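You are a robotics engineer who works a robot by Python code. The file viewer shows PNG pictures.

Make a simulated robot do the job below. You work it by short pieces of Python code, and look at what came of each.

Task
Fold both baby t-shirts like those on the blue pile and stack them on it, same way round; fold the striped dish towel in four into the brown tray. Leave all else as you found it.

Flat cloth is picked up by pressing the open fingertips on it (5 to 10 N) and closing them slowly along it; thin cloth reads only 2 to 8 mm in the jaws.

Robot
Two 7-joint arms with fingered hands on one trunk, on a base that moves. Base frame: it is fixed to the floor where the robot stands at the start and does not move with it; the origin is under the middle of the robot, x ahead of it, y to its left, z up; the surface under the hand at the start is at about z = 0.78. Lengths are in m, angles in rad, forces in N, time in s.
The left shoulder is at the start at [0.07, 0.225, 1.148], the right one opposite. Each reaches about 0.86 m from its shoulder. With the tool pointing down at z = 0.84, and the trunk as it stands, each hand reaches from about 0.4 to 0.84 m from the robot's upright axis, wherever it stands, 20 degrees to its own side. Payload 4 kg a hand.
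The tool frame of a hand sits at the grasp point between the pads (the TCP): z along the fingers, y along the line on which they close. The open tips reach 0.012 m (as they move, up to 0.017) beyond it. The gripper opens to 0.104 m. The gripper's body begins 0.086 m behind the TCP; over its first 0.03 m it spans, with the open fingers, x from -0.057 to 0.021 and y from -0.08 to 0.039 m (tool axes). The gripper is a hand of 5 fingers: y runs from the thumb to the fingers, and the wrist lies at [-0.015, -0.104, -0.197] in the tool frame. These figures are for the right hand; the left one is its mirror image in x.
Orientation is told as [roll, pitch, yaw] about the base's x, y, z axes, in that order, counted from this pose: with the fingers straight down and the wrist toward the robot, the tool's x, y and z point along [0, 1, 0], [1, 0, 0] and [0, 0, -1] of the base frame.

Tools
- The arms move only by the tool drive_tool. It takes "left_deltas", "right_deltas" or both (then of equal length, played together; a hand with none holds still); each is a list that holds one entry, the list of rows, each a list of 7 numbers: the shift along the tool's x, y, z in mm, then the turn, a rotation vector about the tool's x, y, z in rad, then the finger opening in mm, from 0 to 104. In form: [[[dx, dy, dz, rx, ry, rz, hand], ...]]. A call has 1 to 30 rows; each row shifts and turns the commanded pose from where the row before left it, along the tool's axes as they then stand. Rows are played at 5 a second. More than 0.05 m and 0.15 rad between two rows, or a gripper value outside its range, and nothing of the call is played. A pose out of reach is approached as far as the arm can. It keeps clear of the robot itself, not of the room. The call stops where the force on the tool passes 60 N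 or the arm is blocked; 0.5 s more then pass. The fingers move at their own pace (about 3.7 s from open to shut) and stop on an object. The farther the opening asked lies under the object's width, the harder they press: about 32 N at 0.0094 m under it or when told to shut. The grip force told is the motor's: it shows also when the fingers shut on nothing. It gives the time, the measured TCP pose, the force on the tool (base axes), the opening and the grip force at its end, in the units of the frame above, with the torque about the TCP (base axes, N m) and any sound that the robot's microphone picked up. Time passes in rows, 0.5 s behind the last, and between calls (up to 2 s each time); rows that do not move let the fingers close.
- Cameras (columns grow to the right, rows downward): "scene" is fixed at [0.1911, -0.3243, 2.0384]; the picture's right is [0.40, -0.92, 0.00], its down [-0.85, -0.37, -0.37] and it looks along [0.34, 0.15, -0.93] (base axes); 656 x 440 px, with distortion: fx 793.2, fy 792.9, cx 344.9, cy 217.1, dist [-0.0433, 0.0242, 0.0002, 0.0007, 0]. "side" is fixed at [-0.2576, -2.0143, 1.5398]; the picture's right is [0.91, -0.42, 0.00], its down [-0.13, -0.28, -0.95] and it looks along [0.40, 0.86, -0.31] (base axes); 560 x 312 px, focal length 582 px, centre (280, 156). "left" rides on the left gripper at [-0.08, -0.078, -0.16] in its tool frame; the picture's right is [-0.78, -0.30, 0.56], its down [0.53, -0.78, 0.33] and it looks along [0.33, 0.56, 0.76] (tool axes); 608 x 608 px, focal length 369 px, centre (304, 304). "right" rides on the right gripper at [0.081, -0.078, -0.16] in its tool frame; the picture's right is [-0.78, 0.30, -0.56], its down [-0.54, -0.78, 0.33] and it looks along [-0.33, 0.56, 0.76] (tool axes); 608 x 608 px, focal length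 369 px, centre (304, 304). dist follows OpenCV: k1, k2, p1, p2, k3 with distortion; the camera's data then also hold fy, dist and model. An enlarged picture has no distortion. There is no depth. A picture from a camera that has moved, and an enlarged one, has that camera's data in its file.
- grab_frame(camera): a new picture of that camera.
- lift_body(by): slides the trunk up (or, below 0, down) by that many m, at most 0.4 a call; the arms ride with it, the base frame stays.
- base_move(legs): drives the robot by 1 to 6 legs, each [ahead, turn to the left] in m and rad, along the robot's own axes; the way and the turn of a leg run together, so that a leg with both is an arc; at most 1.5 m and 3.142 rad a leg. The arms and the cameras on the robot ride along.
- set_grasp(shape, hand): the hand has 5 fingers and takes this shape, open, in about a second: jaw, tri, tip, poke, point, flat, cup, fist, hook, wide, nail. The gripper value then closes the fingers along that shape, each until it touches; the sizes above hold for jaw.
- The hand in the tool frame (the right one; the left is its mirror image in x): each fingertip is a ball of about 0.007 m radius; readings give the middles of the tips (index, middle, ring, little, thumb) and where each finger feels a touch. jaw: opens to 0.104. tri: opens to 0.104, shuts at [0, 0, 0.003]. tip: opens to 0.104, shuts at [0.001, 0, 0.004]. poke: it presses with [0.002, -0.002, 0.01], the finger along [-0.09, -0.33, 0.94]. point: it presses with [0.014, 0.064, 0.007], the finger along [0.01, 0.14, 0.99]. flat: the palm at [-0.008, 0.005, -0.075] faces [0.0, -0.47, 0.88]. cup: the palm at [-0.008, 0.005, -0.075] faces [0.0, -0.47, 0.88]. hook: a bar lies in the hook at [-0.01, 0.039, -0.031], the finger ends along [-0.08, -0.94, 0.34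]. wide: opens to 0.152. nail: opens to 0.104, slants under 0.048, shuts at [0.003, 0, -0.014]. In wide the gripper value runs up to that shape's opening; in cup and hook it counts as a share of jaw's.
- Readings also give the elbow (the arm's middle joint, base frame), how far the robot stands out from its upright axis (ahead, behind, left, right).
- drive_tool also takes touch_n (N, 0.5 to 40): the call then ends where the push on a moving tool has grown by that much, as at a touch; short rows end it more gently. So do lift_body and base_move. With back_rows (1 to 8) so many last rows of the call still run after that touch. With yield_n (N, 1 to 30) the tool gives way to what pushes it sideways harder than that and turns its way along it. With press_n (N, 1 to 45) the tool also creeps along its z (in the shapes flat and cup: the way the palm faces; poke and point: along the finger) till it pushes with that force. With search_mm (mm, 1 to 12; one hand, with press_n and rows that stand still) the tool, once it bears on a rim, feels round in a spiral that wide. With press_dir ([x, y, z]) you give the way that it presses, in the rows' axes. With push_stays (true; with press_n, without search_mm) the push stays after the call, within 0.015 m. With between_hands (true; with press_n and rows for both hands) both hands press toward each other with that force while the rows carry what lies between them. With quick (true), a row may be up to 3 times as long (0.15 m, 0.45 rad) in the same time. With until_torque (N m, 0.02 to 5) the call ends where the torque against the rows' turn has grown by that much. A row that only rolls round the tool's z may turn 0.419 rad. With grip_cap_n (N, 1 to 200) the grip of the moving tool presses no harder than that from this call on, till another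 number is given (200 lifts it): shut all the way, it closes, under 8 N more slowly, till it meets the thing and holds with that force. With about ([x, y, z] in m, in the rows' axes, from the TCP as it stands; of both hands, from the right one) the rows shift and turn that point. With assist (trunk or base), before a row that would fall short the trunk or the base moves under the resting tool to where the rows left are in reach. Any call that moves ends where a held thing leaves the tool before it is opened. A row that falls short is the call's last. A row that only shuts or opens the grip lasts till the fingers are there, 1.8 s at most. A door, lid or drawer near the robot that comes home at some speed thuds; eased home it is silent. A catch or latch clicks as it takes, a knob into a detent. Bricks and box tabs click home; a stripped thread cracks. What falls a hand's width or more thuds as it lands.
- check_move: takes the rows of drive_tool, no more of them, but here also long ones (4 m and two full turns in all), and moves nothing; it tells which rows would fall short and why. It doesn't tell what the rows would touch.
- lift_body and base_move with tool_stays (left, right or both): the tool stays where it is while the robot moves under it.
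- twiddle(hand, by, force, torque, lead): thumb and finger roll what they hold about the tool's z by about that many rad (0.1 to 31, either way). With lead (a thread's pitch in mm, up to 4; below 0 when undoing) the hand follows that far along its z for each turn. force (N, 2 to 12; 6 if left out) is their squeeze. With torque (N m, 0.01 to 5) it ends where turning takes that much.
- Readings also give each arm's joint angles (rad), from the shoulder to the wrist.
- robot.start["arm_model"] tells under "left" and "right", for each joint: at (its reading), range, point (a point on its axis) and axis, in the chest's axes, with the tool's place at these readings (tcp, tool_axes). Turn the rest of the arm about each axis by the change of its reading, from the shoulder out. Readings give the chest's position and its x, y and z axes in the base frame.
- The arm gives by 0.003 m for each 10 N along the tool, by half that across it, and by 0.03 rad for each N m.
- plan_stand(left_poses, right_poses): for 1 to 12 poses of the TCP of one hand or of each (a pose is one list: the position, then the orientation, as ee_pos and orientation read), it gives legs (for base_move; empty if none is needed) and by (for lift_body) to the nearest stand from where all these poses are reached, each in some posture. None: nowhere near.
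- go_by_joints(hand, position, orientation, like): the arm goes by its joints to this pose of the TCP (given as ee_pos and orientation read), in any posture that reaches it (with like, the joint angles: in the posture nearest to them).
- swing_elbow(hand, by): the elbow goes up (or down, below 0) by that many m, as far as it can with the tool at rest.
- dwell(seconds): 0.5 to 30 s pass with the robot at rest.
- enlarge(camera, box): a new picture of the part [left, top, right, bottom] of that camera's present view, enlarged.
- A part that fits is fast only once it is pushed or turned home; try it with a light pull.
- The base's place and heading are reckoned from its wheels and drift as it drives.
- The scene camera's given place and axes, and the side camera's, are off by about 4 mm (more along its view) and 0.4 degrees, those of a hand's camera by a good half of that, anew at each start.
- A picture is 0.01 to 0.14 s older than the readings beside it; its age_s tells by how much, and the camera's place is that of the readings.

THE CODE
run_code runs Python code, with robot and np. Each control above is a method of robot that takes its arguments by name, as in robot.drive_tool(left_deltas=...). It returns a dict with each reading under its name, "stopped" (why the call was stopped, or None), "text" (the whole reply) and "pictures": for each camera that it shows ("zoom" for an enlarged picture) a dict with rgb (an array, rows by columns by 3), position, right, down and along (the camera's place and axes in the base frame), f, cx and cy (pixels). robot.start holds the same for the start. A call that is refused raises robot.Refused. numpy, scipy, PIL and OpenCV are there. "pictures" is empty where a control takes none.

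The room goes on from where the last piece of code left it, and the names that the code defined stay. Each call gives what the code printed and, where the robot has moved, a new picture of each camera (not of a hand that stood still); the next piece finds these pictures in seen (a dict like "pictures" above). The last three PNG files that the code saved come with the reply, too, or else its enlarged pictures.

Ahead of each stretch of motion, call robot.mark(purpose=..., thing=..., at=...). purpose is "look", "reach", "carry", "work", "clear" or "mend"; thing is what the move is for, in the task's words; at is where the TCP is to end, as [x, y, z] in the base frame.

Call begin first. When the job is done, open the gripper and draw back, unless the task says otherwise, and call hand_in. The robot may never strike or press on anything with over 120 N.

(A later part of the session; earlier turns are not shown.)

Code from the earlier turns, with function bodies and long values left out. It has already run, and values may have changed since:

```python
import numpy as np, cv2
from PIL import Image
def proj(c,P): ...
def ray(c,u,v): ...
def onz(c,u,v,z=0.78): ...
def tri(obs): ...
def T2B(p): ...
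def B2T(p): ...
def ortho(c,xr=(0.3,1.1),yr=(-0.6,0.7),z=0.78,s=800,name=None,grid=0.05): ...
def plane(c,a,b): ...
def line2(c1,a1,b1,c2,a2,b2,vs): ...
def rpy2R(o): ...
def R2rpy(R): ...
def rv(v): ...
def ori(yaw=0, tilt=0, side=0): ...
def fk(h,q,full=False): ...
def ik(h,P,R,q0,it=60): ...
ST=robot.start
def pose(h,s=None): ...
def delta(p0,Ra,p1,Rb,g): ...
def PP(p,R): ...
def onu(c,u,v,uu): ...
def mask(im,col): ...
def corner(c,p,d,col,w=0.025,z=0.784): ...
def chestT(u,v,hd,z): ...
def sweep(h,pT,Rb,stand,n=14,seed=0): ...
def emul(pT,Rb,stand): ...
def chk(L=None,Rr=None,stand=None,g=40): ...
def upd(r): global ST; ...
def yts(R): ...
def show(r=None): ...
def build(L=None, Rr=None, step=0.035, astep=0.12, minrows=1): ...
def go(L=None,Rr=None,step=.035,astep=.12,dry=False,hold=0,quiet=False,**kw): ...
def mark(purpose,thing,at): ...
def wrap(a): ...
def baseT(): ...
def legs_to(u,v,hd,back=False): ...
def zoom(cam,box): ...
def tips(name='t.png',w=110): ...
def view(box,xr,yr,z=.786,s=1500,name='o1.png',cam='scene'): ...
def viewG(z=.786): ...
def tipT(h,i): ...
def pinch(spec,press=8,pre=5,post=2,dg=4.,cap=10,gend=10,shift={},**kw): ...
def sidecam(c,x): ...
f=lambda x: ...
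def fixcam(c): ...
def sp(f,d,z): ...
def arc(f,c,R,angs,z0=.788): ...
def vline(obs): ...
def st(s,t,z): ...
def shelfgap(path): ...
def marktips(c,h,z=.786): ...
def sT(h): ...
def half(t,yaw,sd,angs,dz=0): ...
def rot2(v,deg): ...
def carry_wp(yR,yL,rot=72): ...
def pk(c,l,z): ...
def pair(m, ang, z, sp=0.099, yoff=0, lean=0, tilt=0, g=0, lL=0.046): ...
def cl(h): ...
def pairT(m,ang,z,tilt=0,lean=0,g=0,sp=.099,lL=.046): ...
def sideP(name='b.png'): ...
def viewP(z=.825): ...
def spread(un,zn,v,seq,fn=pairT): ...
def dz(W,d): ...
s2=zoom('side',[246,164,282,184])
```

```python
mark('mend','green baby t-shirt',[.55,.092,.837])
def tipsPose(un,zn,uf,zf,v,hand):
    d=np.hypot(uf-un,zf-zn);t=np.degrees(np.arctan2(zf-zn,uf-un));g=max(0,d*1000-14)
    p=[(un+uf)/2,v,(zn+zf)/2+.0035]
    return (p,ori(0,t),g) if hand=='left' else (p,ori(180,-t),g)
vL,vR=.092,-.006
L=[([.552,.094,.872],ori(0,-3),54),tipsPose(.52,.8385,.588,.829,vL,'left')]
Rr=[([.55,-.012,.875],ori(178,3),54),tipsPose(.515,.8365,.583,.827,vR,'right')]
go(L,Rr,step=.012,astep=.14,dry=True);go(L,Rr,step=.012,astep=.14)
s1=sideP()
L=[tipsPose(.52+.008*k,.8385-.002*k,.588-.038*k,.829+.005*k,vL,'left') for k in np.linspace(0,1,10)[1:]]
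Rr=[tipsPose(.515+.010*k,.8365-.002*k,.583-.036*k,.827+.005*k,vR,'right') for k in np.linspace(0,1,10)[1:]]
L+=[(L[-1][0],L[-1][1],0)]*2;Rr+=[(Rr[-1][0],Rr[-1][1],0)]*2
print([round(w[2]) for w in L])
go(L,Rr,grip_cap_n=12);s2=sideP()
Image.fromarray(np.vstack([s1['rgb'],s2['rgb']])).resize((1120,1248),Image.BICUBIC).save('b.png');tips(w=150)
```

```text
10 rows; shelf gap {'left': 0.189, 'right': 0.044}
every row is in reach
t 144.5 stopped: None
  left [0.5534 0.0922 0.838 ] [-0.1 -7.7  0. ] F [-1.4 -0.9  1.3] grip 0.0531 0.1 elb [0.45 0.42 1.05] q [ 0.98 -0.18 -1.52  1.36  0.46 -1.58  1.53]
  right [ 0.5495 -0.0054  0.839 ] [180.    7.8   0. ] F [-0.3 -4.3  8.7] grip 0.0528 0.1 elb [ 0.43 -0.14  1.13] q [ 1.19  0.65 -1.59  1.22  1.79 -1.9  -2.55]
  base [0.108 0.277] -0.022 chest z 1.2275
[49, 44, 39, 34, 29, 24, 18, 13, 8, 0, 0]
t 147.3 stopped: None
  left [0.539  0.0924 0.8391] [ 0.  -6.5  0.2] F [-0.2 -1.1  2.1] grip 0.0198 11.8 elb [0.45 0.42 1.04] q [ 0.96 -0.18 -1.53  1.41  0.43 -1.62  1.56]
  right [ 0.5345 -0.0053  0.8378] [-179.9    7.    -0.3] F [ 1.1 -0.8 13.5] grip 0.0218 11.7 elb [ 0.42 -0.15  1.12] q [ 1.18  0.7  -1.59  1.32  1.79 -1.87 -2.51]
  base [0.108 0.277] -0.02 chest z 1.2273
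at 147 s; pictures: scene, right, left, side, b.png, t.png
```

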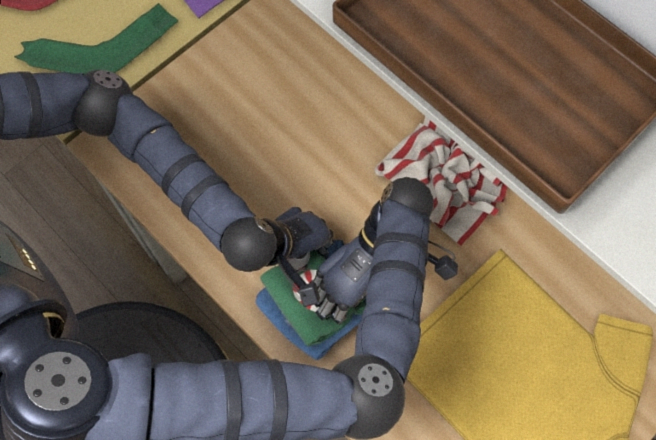

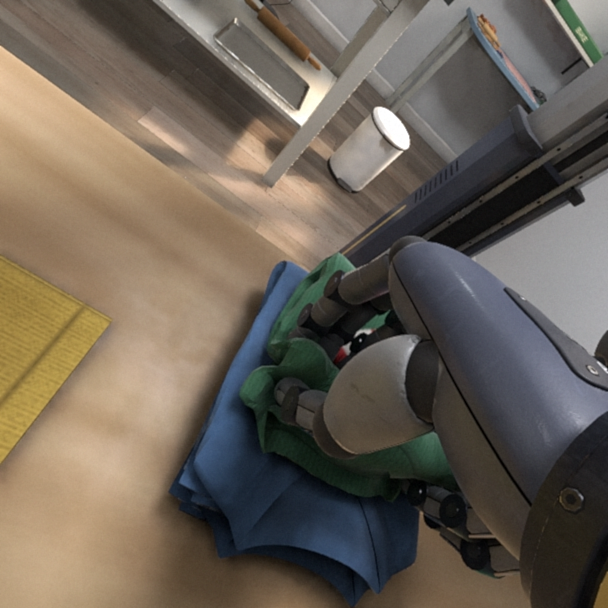

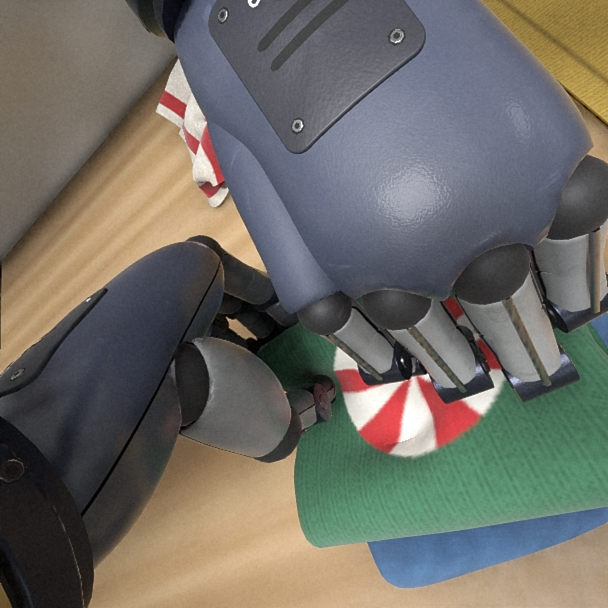

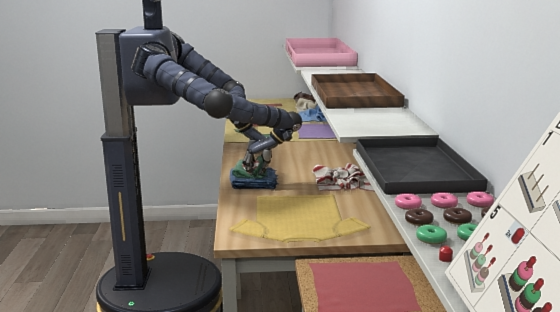

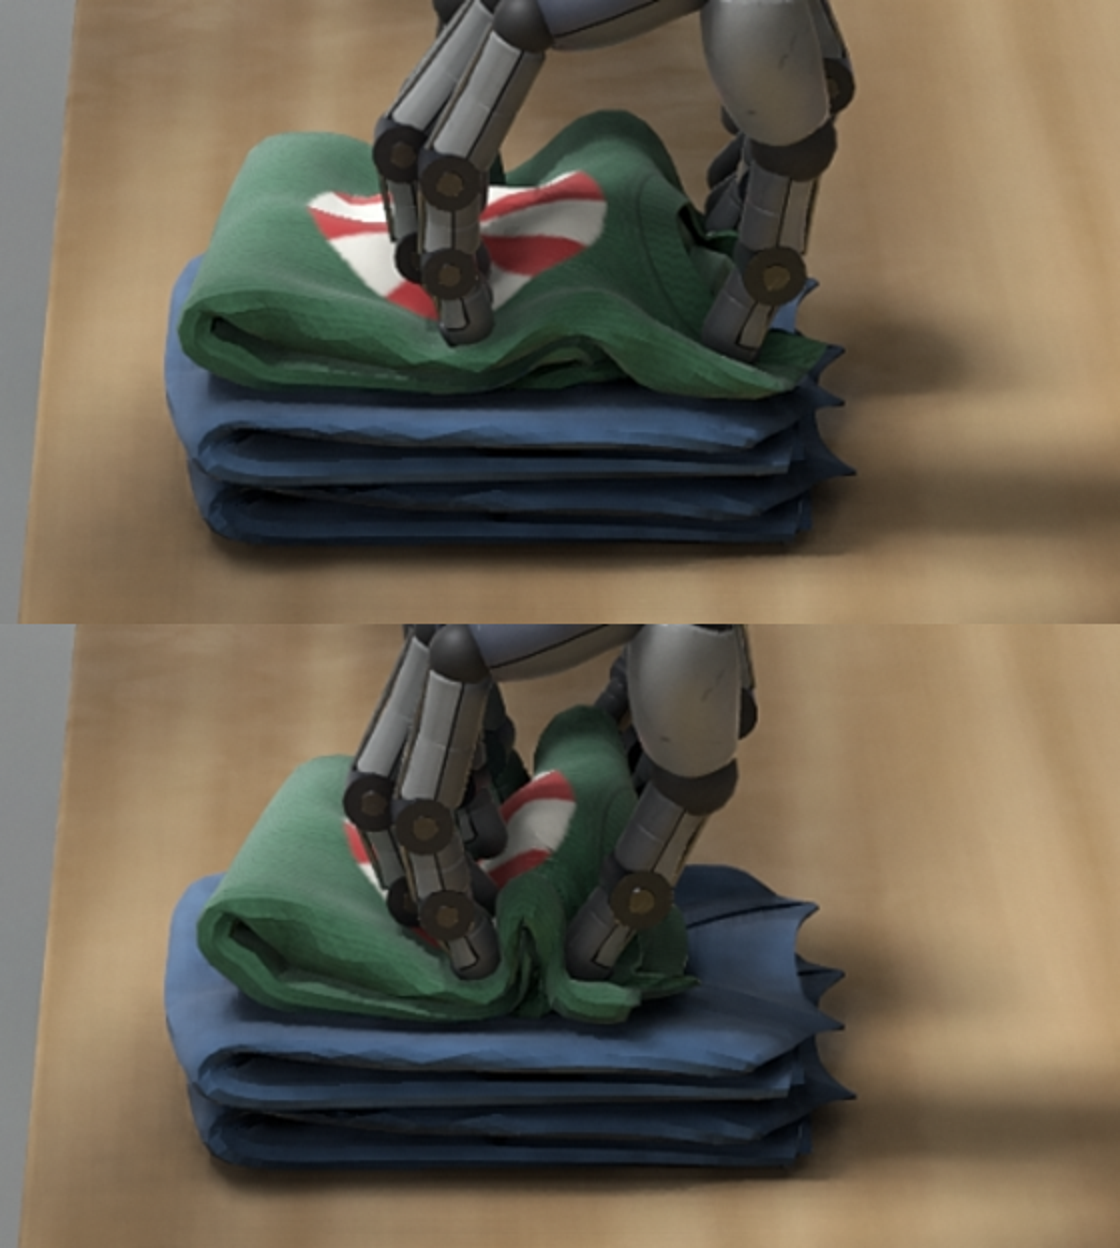

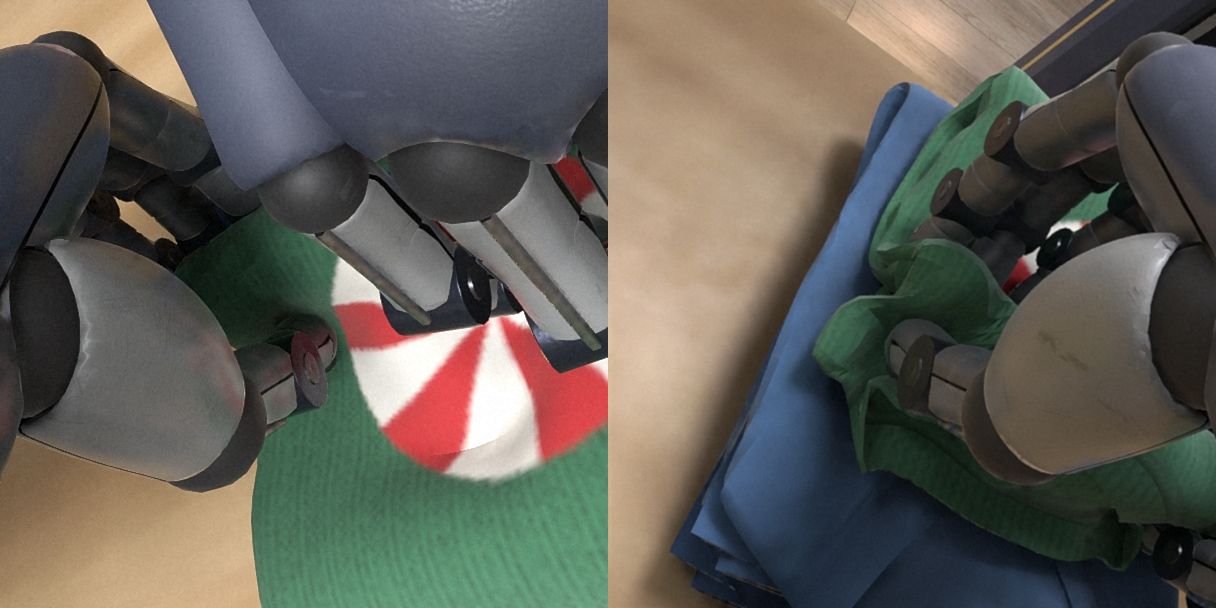

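```python
def two(u,z,t,g=0,dv=0,du=0): return ([u+du,vL+dv,z],ori(0,t),g),([u-du,vR+dv,z],ori(180,-t),g)
W=[two(.538,.85,-4,du=.002),two(.548,.875,0,du=.001),two(.565,.90,8)]
go(dz([w[0] for w in W],.001),dz([w[1] for w in W],.006),step=.012,astep=.08)
s2=zoom('side',[228,140,298,190]);Image.fromarray(s2['rgb']).resize((1120,624),Image.BICUBIC).save('b.png');tips(w=150)
```

```text
t 149.7 stopped: None
  left [0.5663 0.0915 0.9001] [ 0.1  7.8 -0.1] F [-1.6 -0.2 -1.5] grip 0.0162 11.9 elb [0.47 0.42 1.07] q [ 1.07 -0.18 -1.58  1.53  0.29 -1.72  1.64]
  right [ 0.5655 -0.0067  0.902 ] [-1.799e+02 -8.400e+00  1.000e-01] F [ 0.7 -2.8  1.3] grip 0.0195 11.8 elb [ 0.4  -0.18  1.17] q [ 1.32  0.83 -1.55  1.58  1.73 -1.78 -2.39]
  base [0.108 0.277] -0.022 chest z 1.2269
at 150 s; pictures: scene, right, left, side, b.png, t.png
```

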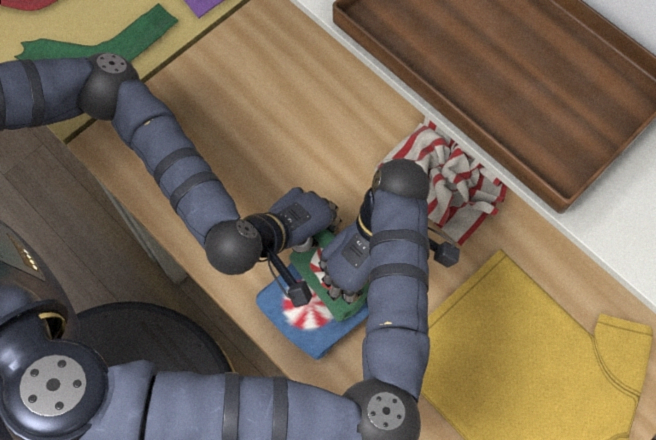

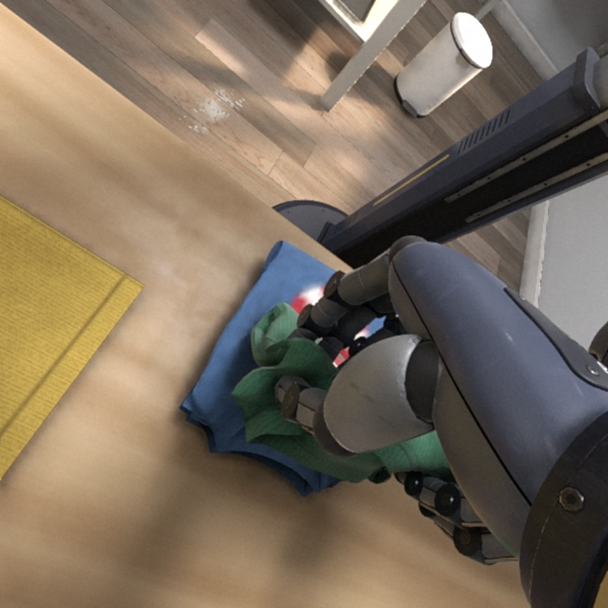

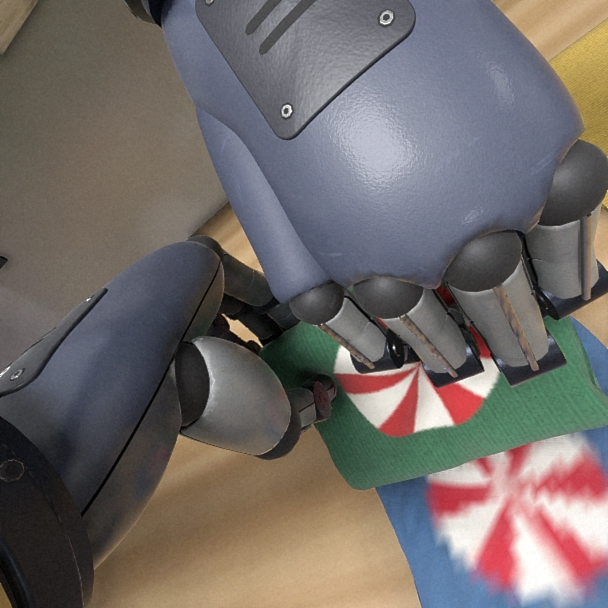

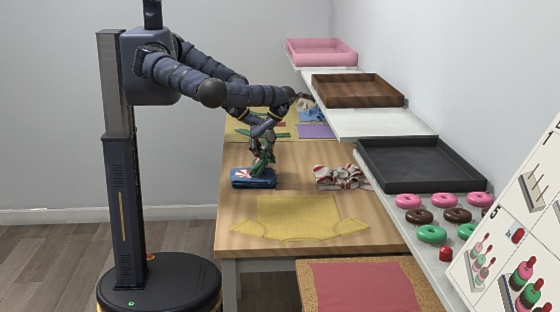

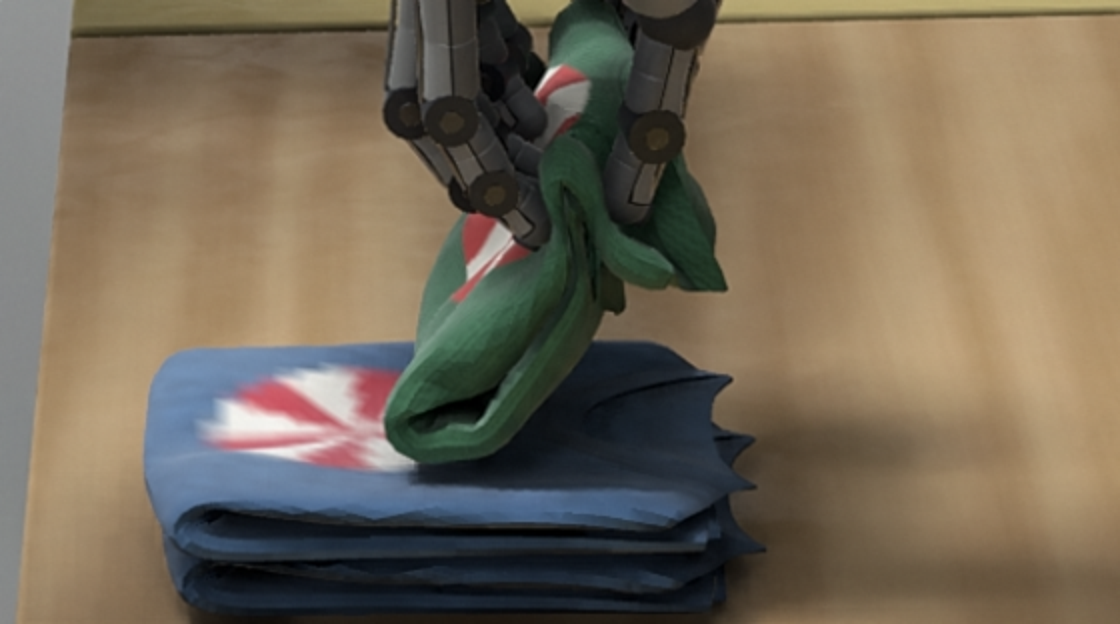

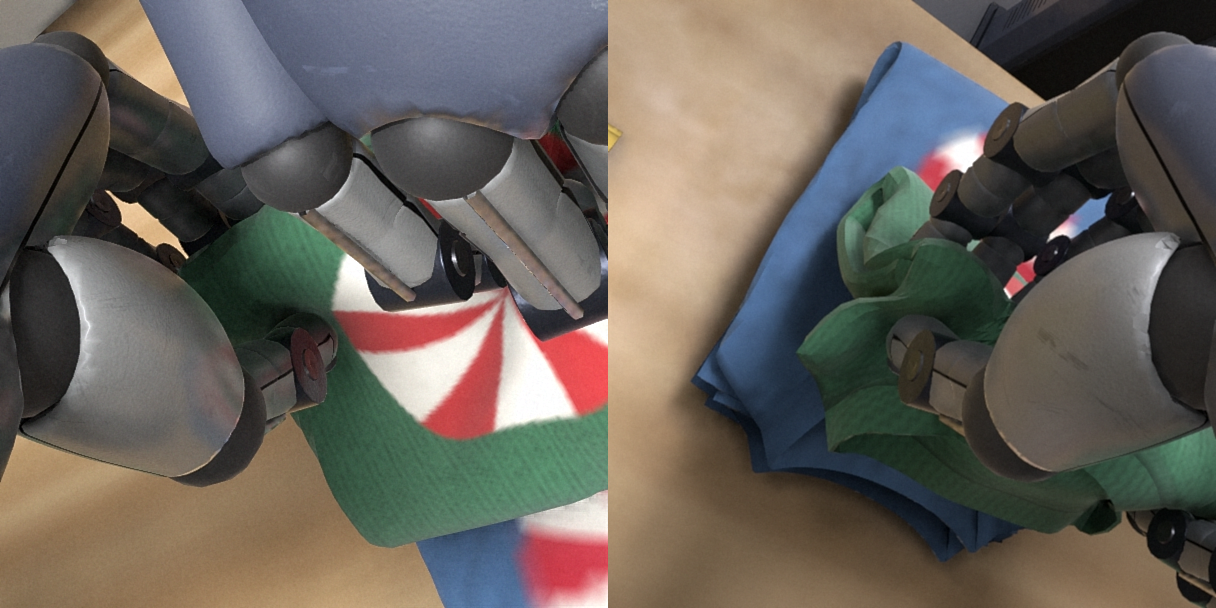

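```python
vL,vR=.087,-.011
W=[two(.582,.888,8),two(.596,.868,6),two(.598,.851,2),two(.591,.842,-2),two(.581,.8385,-5)]
L=[w[0] for w in W];Rr=[w[1] for w in W]
go(L,Rr,step=.008,astep=.08,dry=True);go(L,Rr,step=.008,astep=.08,hold=2)
s2=zoom('side',[228,150,298,190]);Image.fromarray(s2['rgb']).resize((1120,624),Image.BICUBIC).save('b.png');tips(w=150)
```

```text
14 rows; shelf gap {'left': 0.166, 'right': 0.021}
every row is in reach
t 153.1 stopped: None
  left [0.5814 0.0869 0.841 ] [ 0.  -4.7 -0.1] F [ 3.  -1.   7.2] grip 0.0162 11.9 elb [0.45 0.41 1.06] q [ 1.01 -0.2  -1.52  1.29  0.44 -1.53  1.52]
  right [ 0.5824 -0.0101  0.8412] [1.799e+02 5.000e+00 1.000e-01] F [ 4.3 -1.6  7.9] grip 0.0205 12.8 elb [ 0.44 -0.12  1.13] q [ 1.22  0.6  -1.59  1.11  1.76 -1.9  -2.62]
  base [0.108 0.277] -0.02 chest z 1.2264
at 155 s; pictures: scene, right, left, side, b.png, t.png
```

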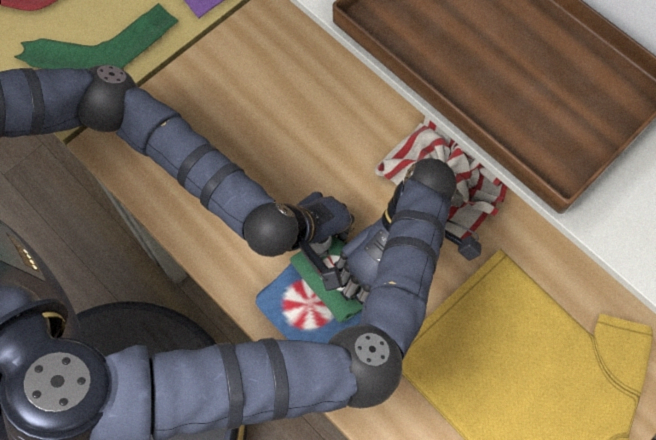

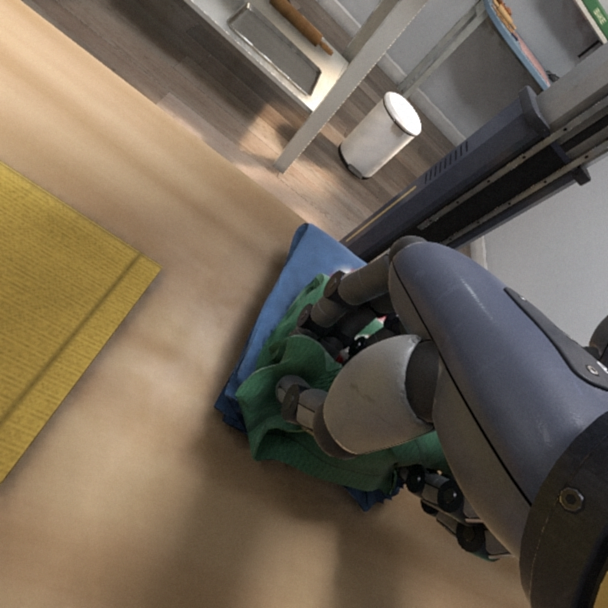

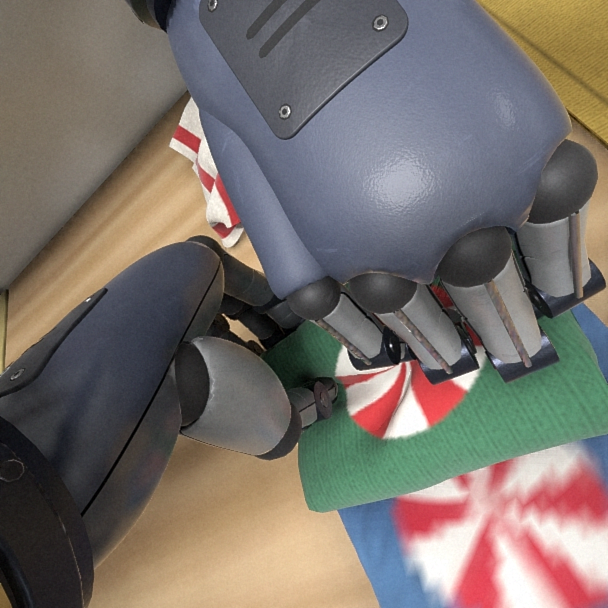

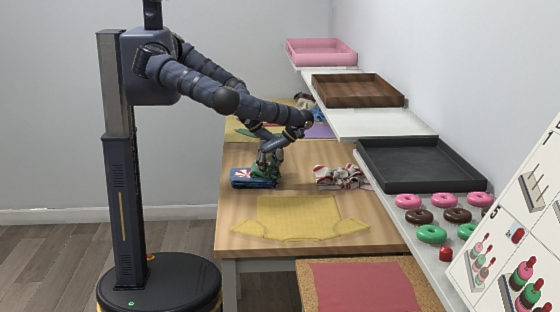

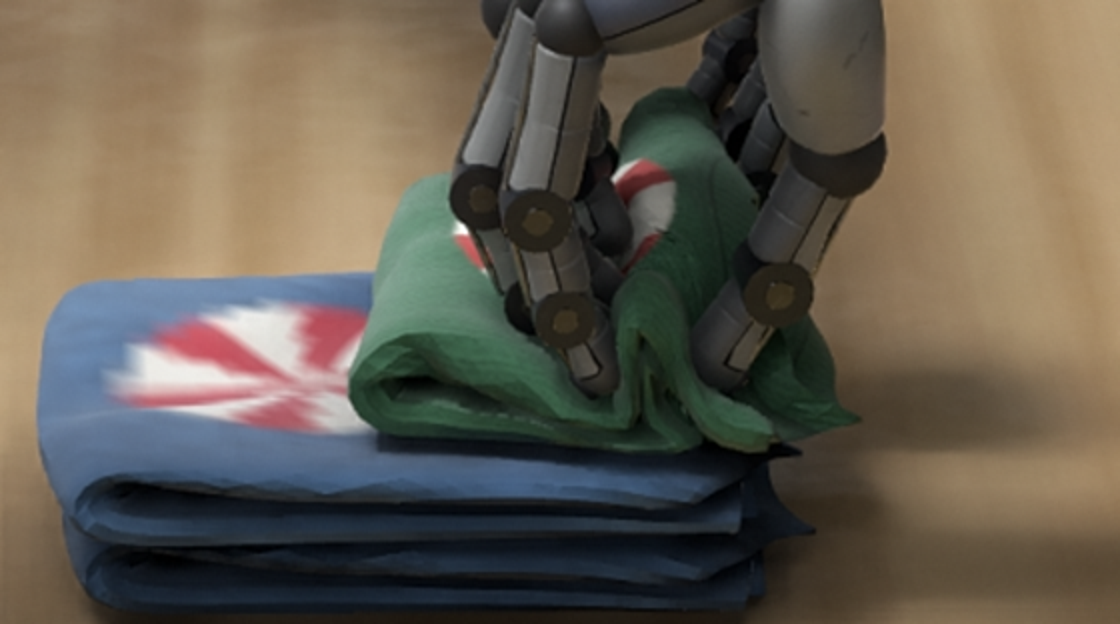

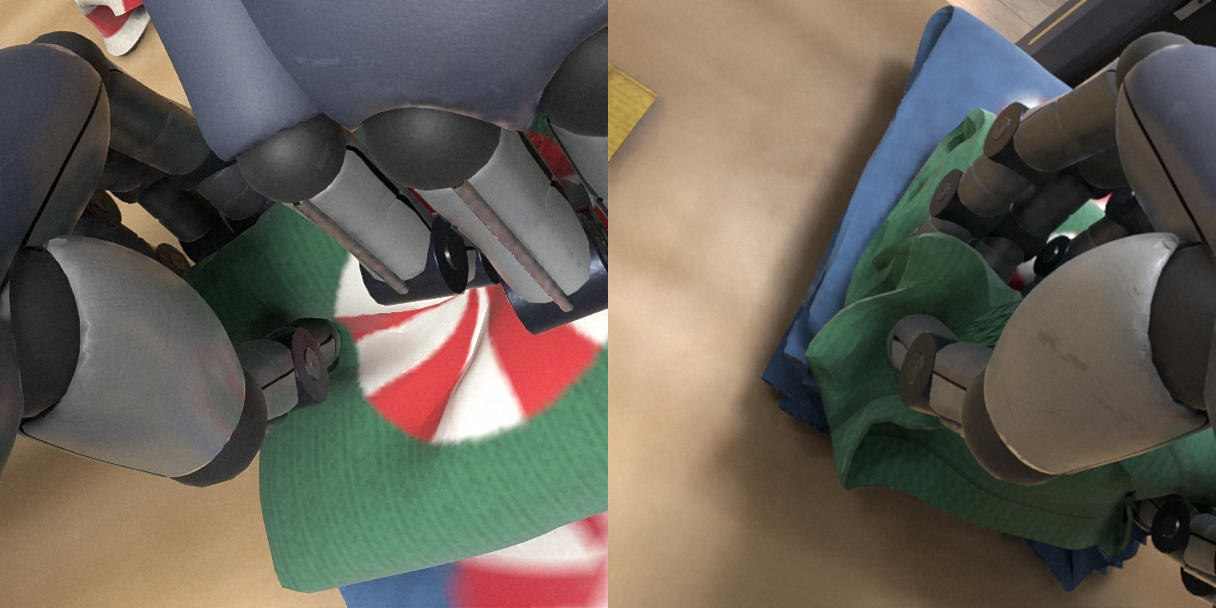

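```python
seq=[(.562,.8385,.597,.834),(.556,.8385,.596,.832),(.550,.8385,.595,.8305),(.544,.8385,.594,.8295),(.538,.839,.593,.8285),(.532,.839,.592,.8275),(.526,.8395,.591,.827),(.520,.840,.590,.8265),(.514,.8405,.589,.8265),(.508,.8405,.588,.8265)]
L=dz([tipsPose(*s,vL,'left') for s in seq],.001);Rr=dz([tipsPose(*s,vR,'right') for s in seq],.001)
go(L,Rr,dry=True);go(L,Rr,hold=1)
for h in('left','right'):print([tipT(h,i).round(4).tolist() for i in(0,1,4)])
sideP();tips(w=200)
```

```text
10 rows; shelf gap {'left': 0.181, 'right': 0.031}
every row is in reach
t 160.9 stopped: None
  left [0.5474 0.0871 0.8361] [ -0.4 -10.2   0.1] F [ 0.8 -0.1  1.8] grip 0.0614 4.4 elb [0.45 0.41 1.05] q [ 0.98 -0.2  -1.5   1.34  0.49 -1.58  1.51]
  right [ 0.5459 -0.0115  0.8351] [ 1.798e+02  1.030e+01 -1.000e-01] F [ 1.3 -0.   1.7] grip 0.0667 0.0 elb [ 0.43 -0.13  1.13] q [ 1.2   0.64 -1.63  1.18  1.83 -1.91 -2.58]
  base [0.108 0.277] -0.02 chest z 1.2265
[[0.585, 0.082, 0.8258], [0.5871, 0.0983, 0.8247], [0.5129, 0.0868, 0.8395]]
[[0.506, -0.0171, 0.8384], [0.5055, -0.0008, 0.8382], [0.5865, -0.0123, 0.8243]]
at 162 s; pictures: scene, right, left, side, b.png, t.png
```

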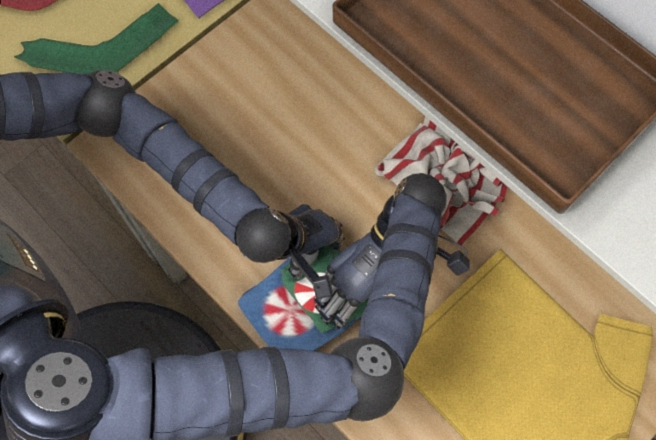

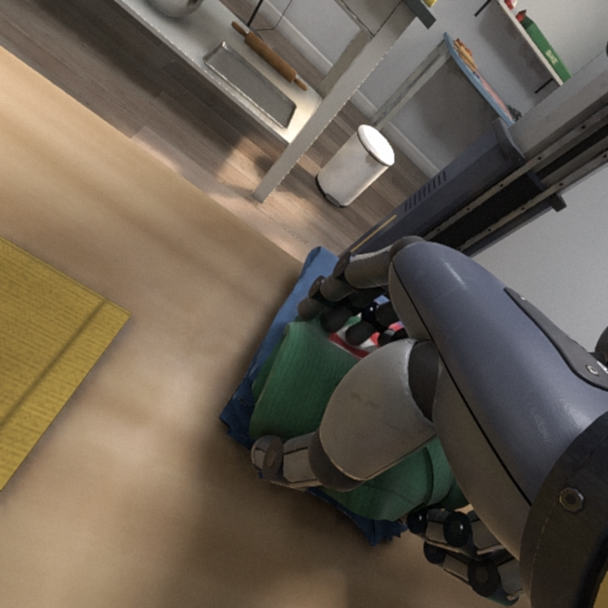

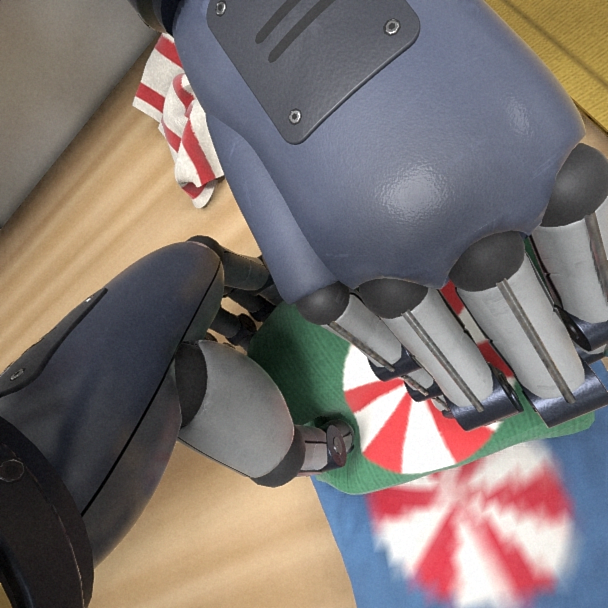

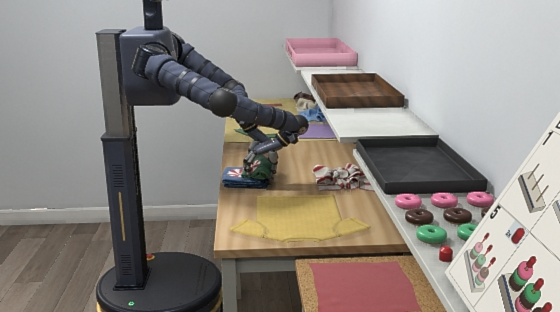

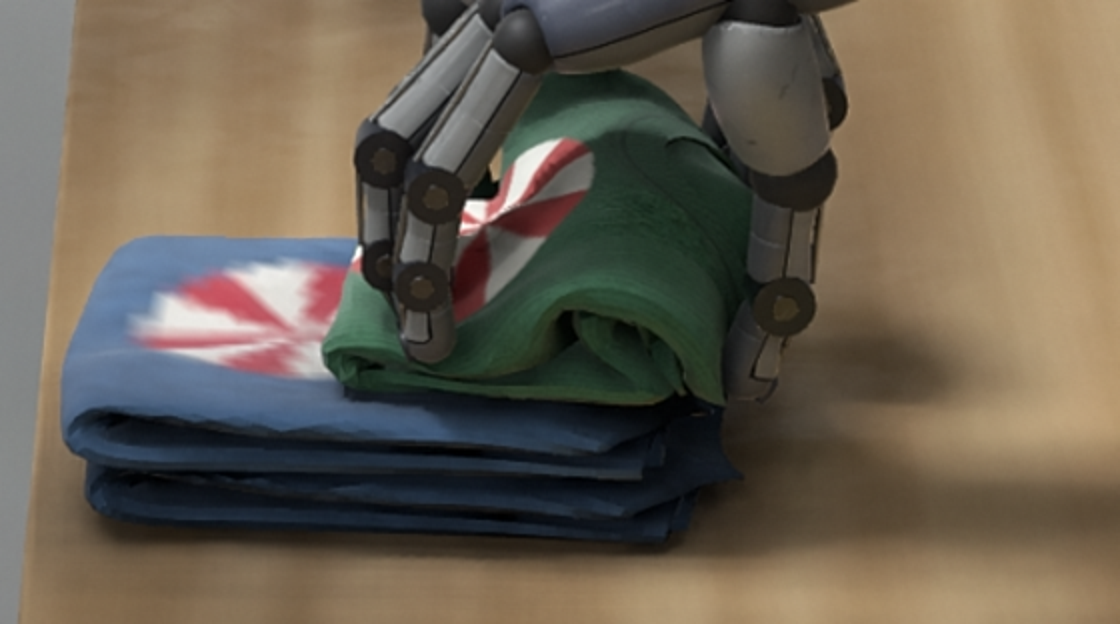

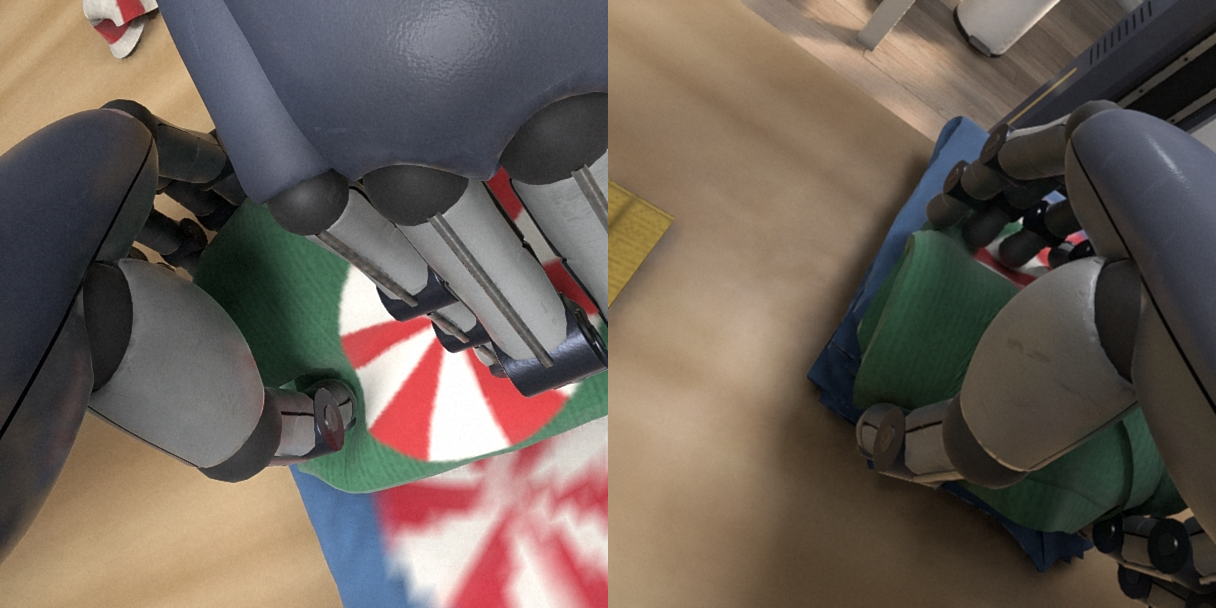

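```python
mark('mend','blue pile',[.42,.032,.82])
L=[([.548,.088,.875],ori(0,-6),66),([.56,.17,.905],ori(-25,5),60)]
Rr=[([.546,-.011,.875],ori(180,6),66),([.47,.0,.895],ori(180,-15),60)]
go(L,Rr,step=.025,astep=.12,dry=True);go(L,Rr,step=.025,astep=.12)
sideP();tips(w=230);viewP(.815)
```

```text
6 rows; shelf gap {'left': 0.168, 'right': 0.041}
every row is in reach
t 163.9 stopped: None
  left [0.5587 0.1702 0.9045] [-24.8   5.    0.1] F [-1.4  0.5 -0.7] grip 0.0597 0.1 elb [0.49 0.54 1.09] q [ 1.15  0.21 -1.61  1.92  0.43 -1.4   1.35]
  right [ 4.699e-01 -4.000e-04  8.943e-01] [-1.796e+02 -1.530e+01  1.000e-01] F [ 0.4 -0.9  0.6] grip 0.0611 0.0 elb [ 0.34 -0.23  1.18] q [ 1.32  1.06 -1.66  2.06  1.63 -1.57 -2.17]
  base [0.108 0.277] -0.022 chest z 1.2274
at 164 s; pictures: scene, right, left, side, b.png, t.png, o1.png
```

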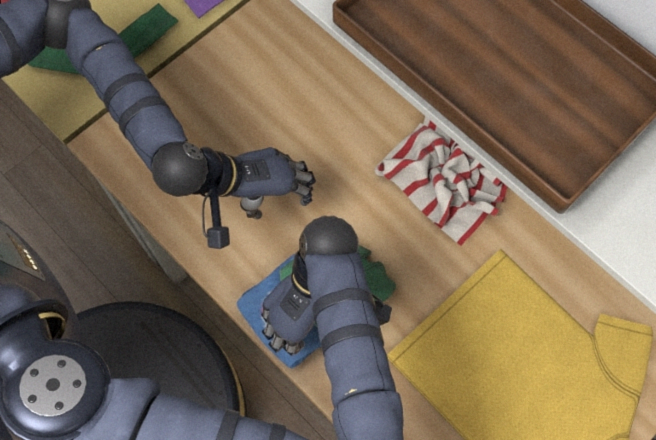

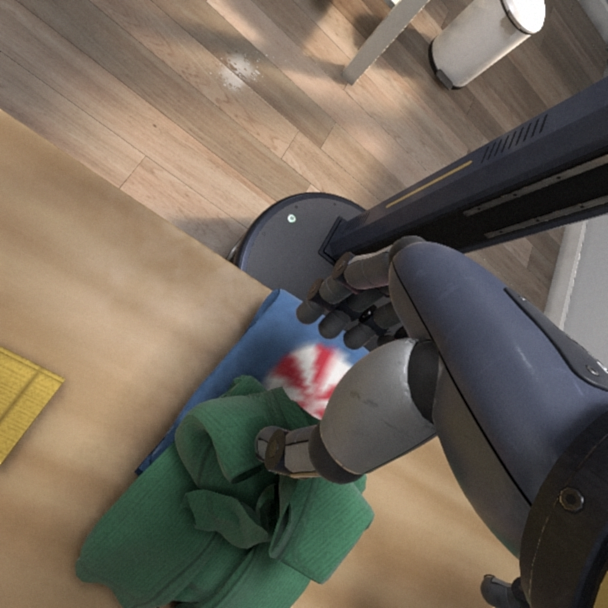

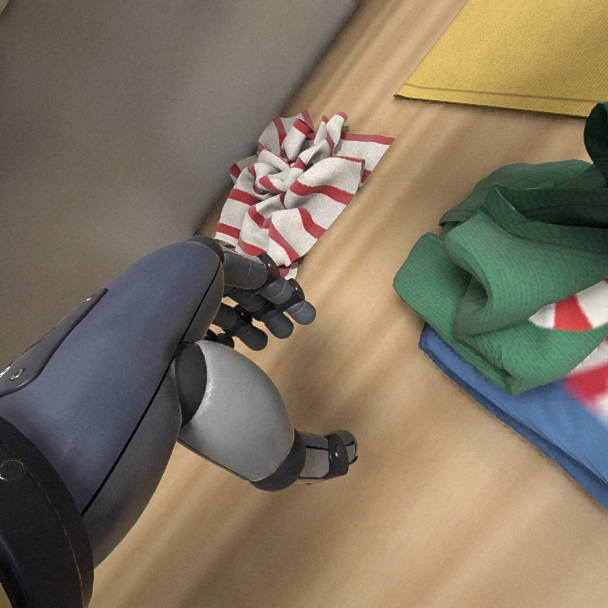

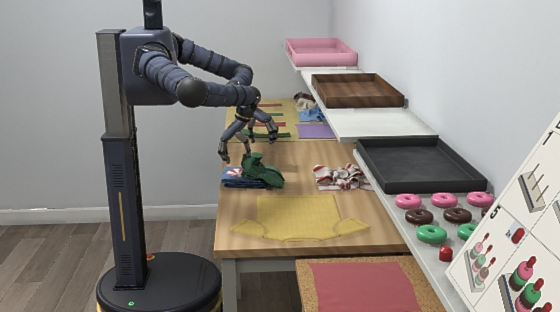

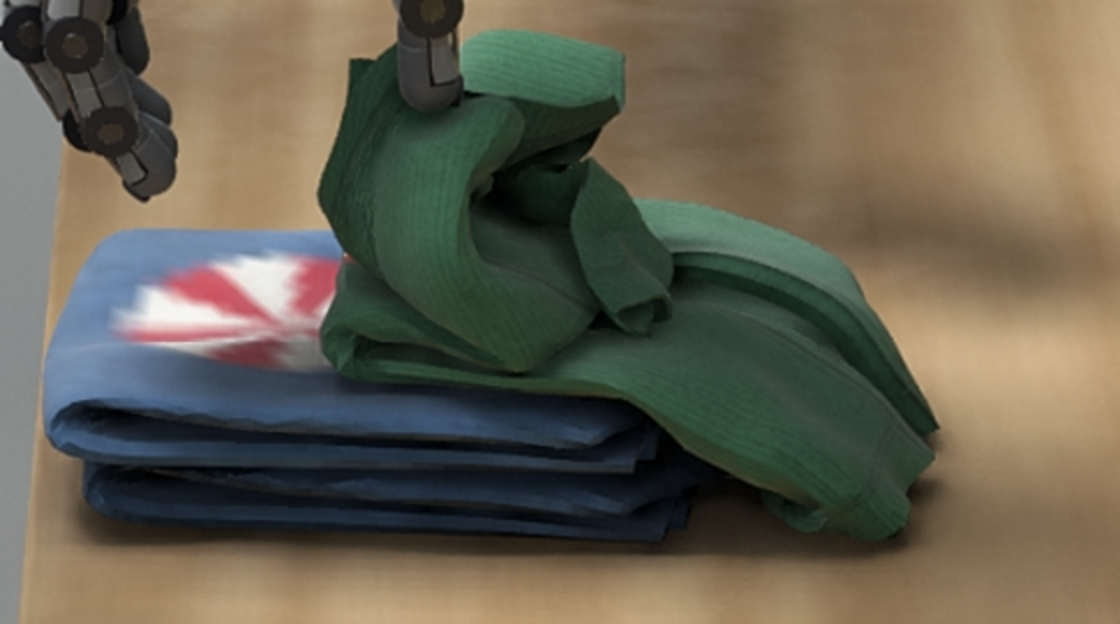

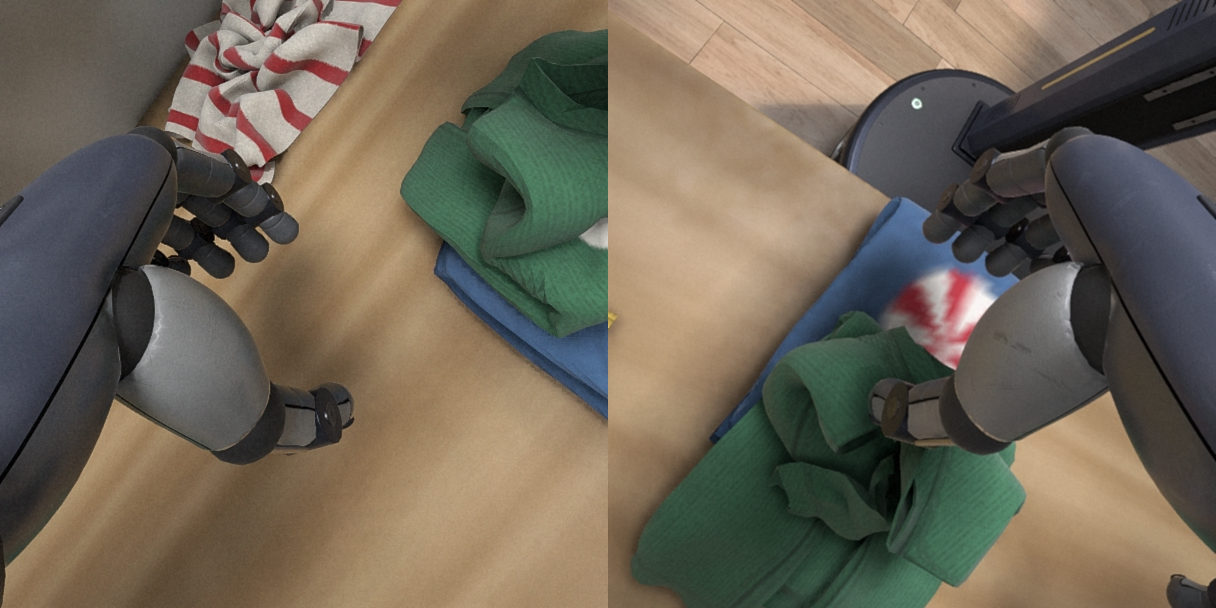

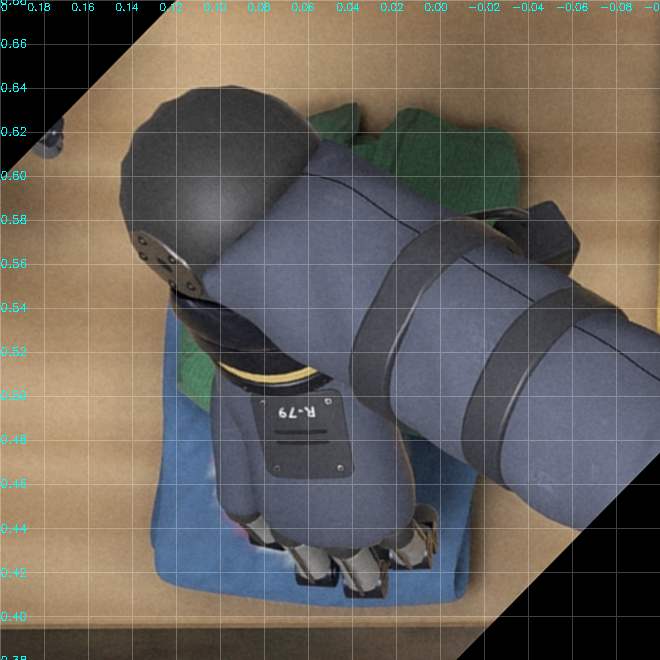

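```python
zR=zoom('right',[150,360,390,600]);zL=zoom('left',[380,90,608,410]);zS=zoom('side',[232,144,288,190])
Image.fromarray(zR['rgb']).resize((900,900),Image.BICUBIC).save('a.png');Image.fromarray(zL['rgb']).resize((900,900),Image.BICUBIC).save('b.png');Image.fromarray(zS['rgb']).resize((1120,624),Image.BICUBIC).save('c.png')
print(zR['rgb'].shape,zL['rgb'].shape,zS['rgb'].shape,[tipT('right',i).round(3) for i in(0,1,4)])
```

```text
(608, 608, 3) (608, 608, 3) (312, 560, 3) [array([ 0.435, -0.006,  0.881]), array([0.435, 0.011, 0.881]), array([0.507, 0.   , 0.901])]
at 164 s; pictures: a.png, b.png, c.png
```

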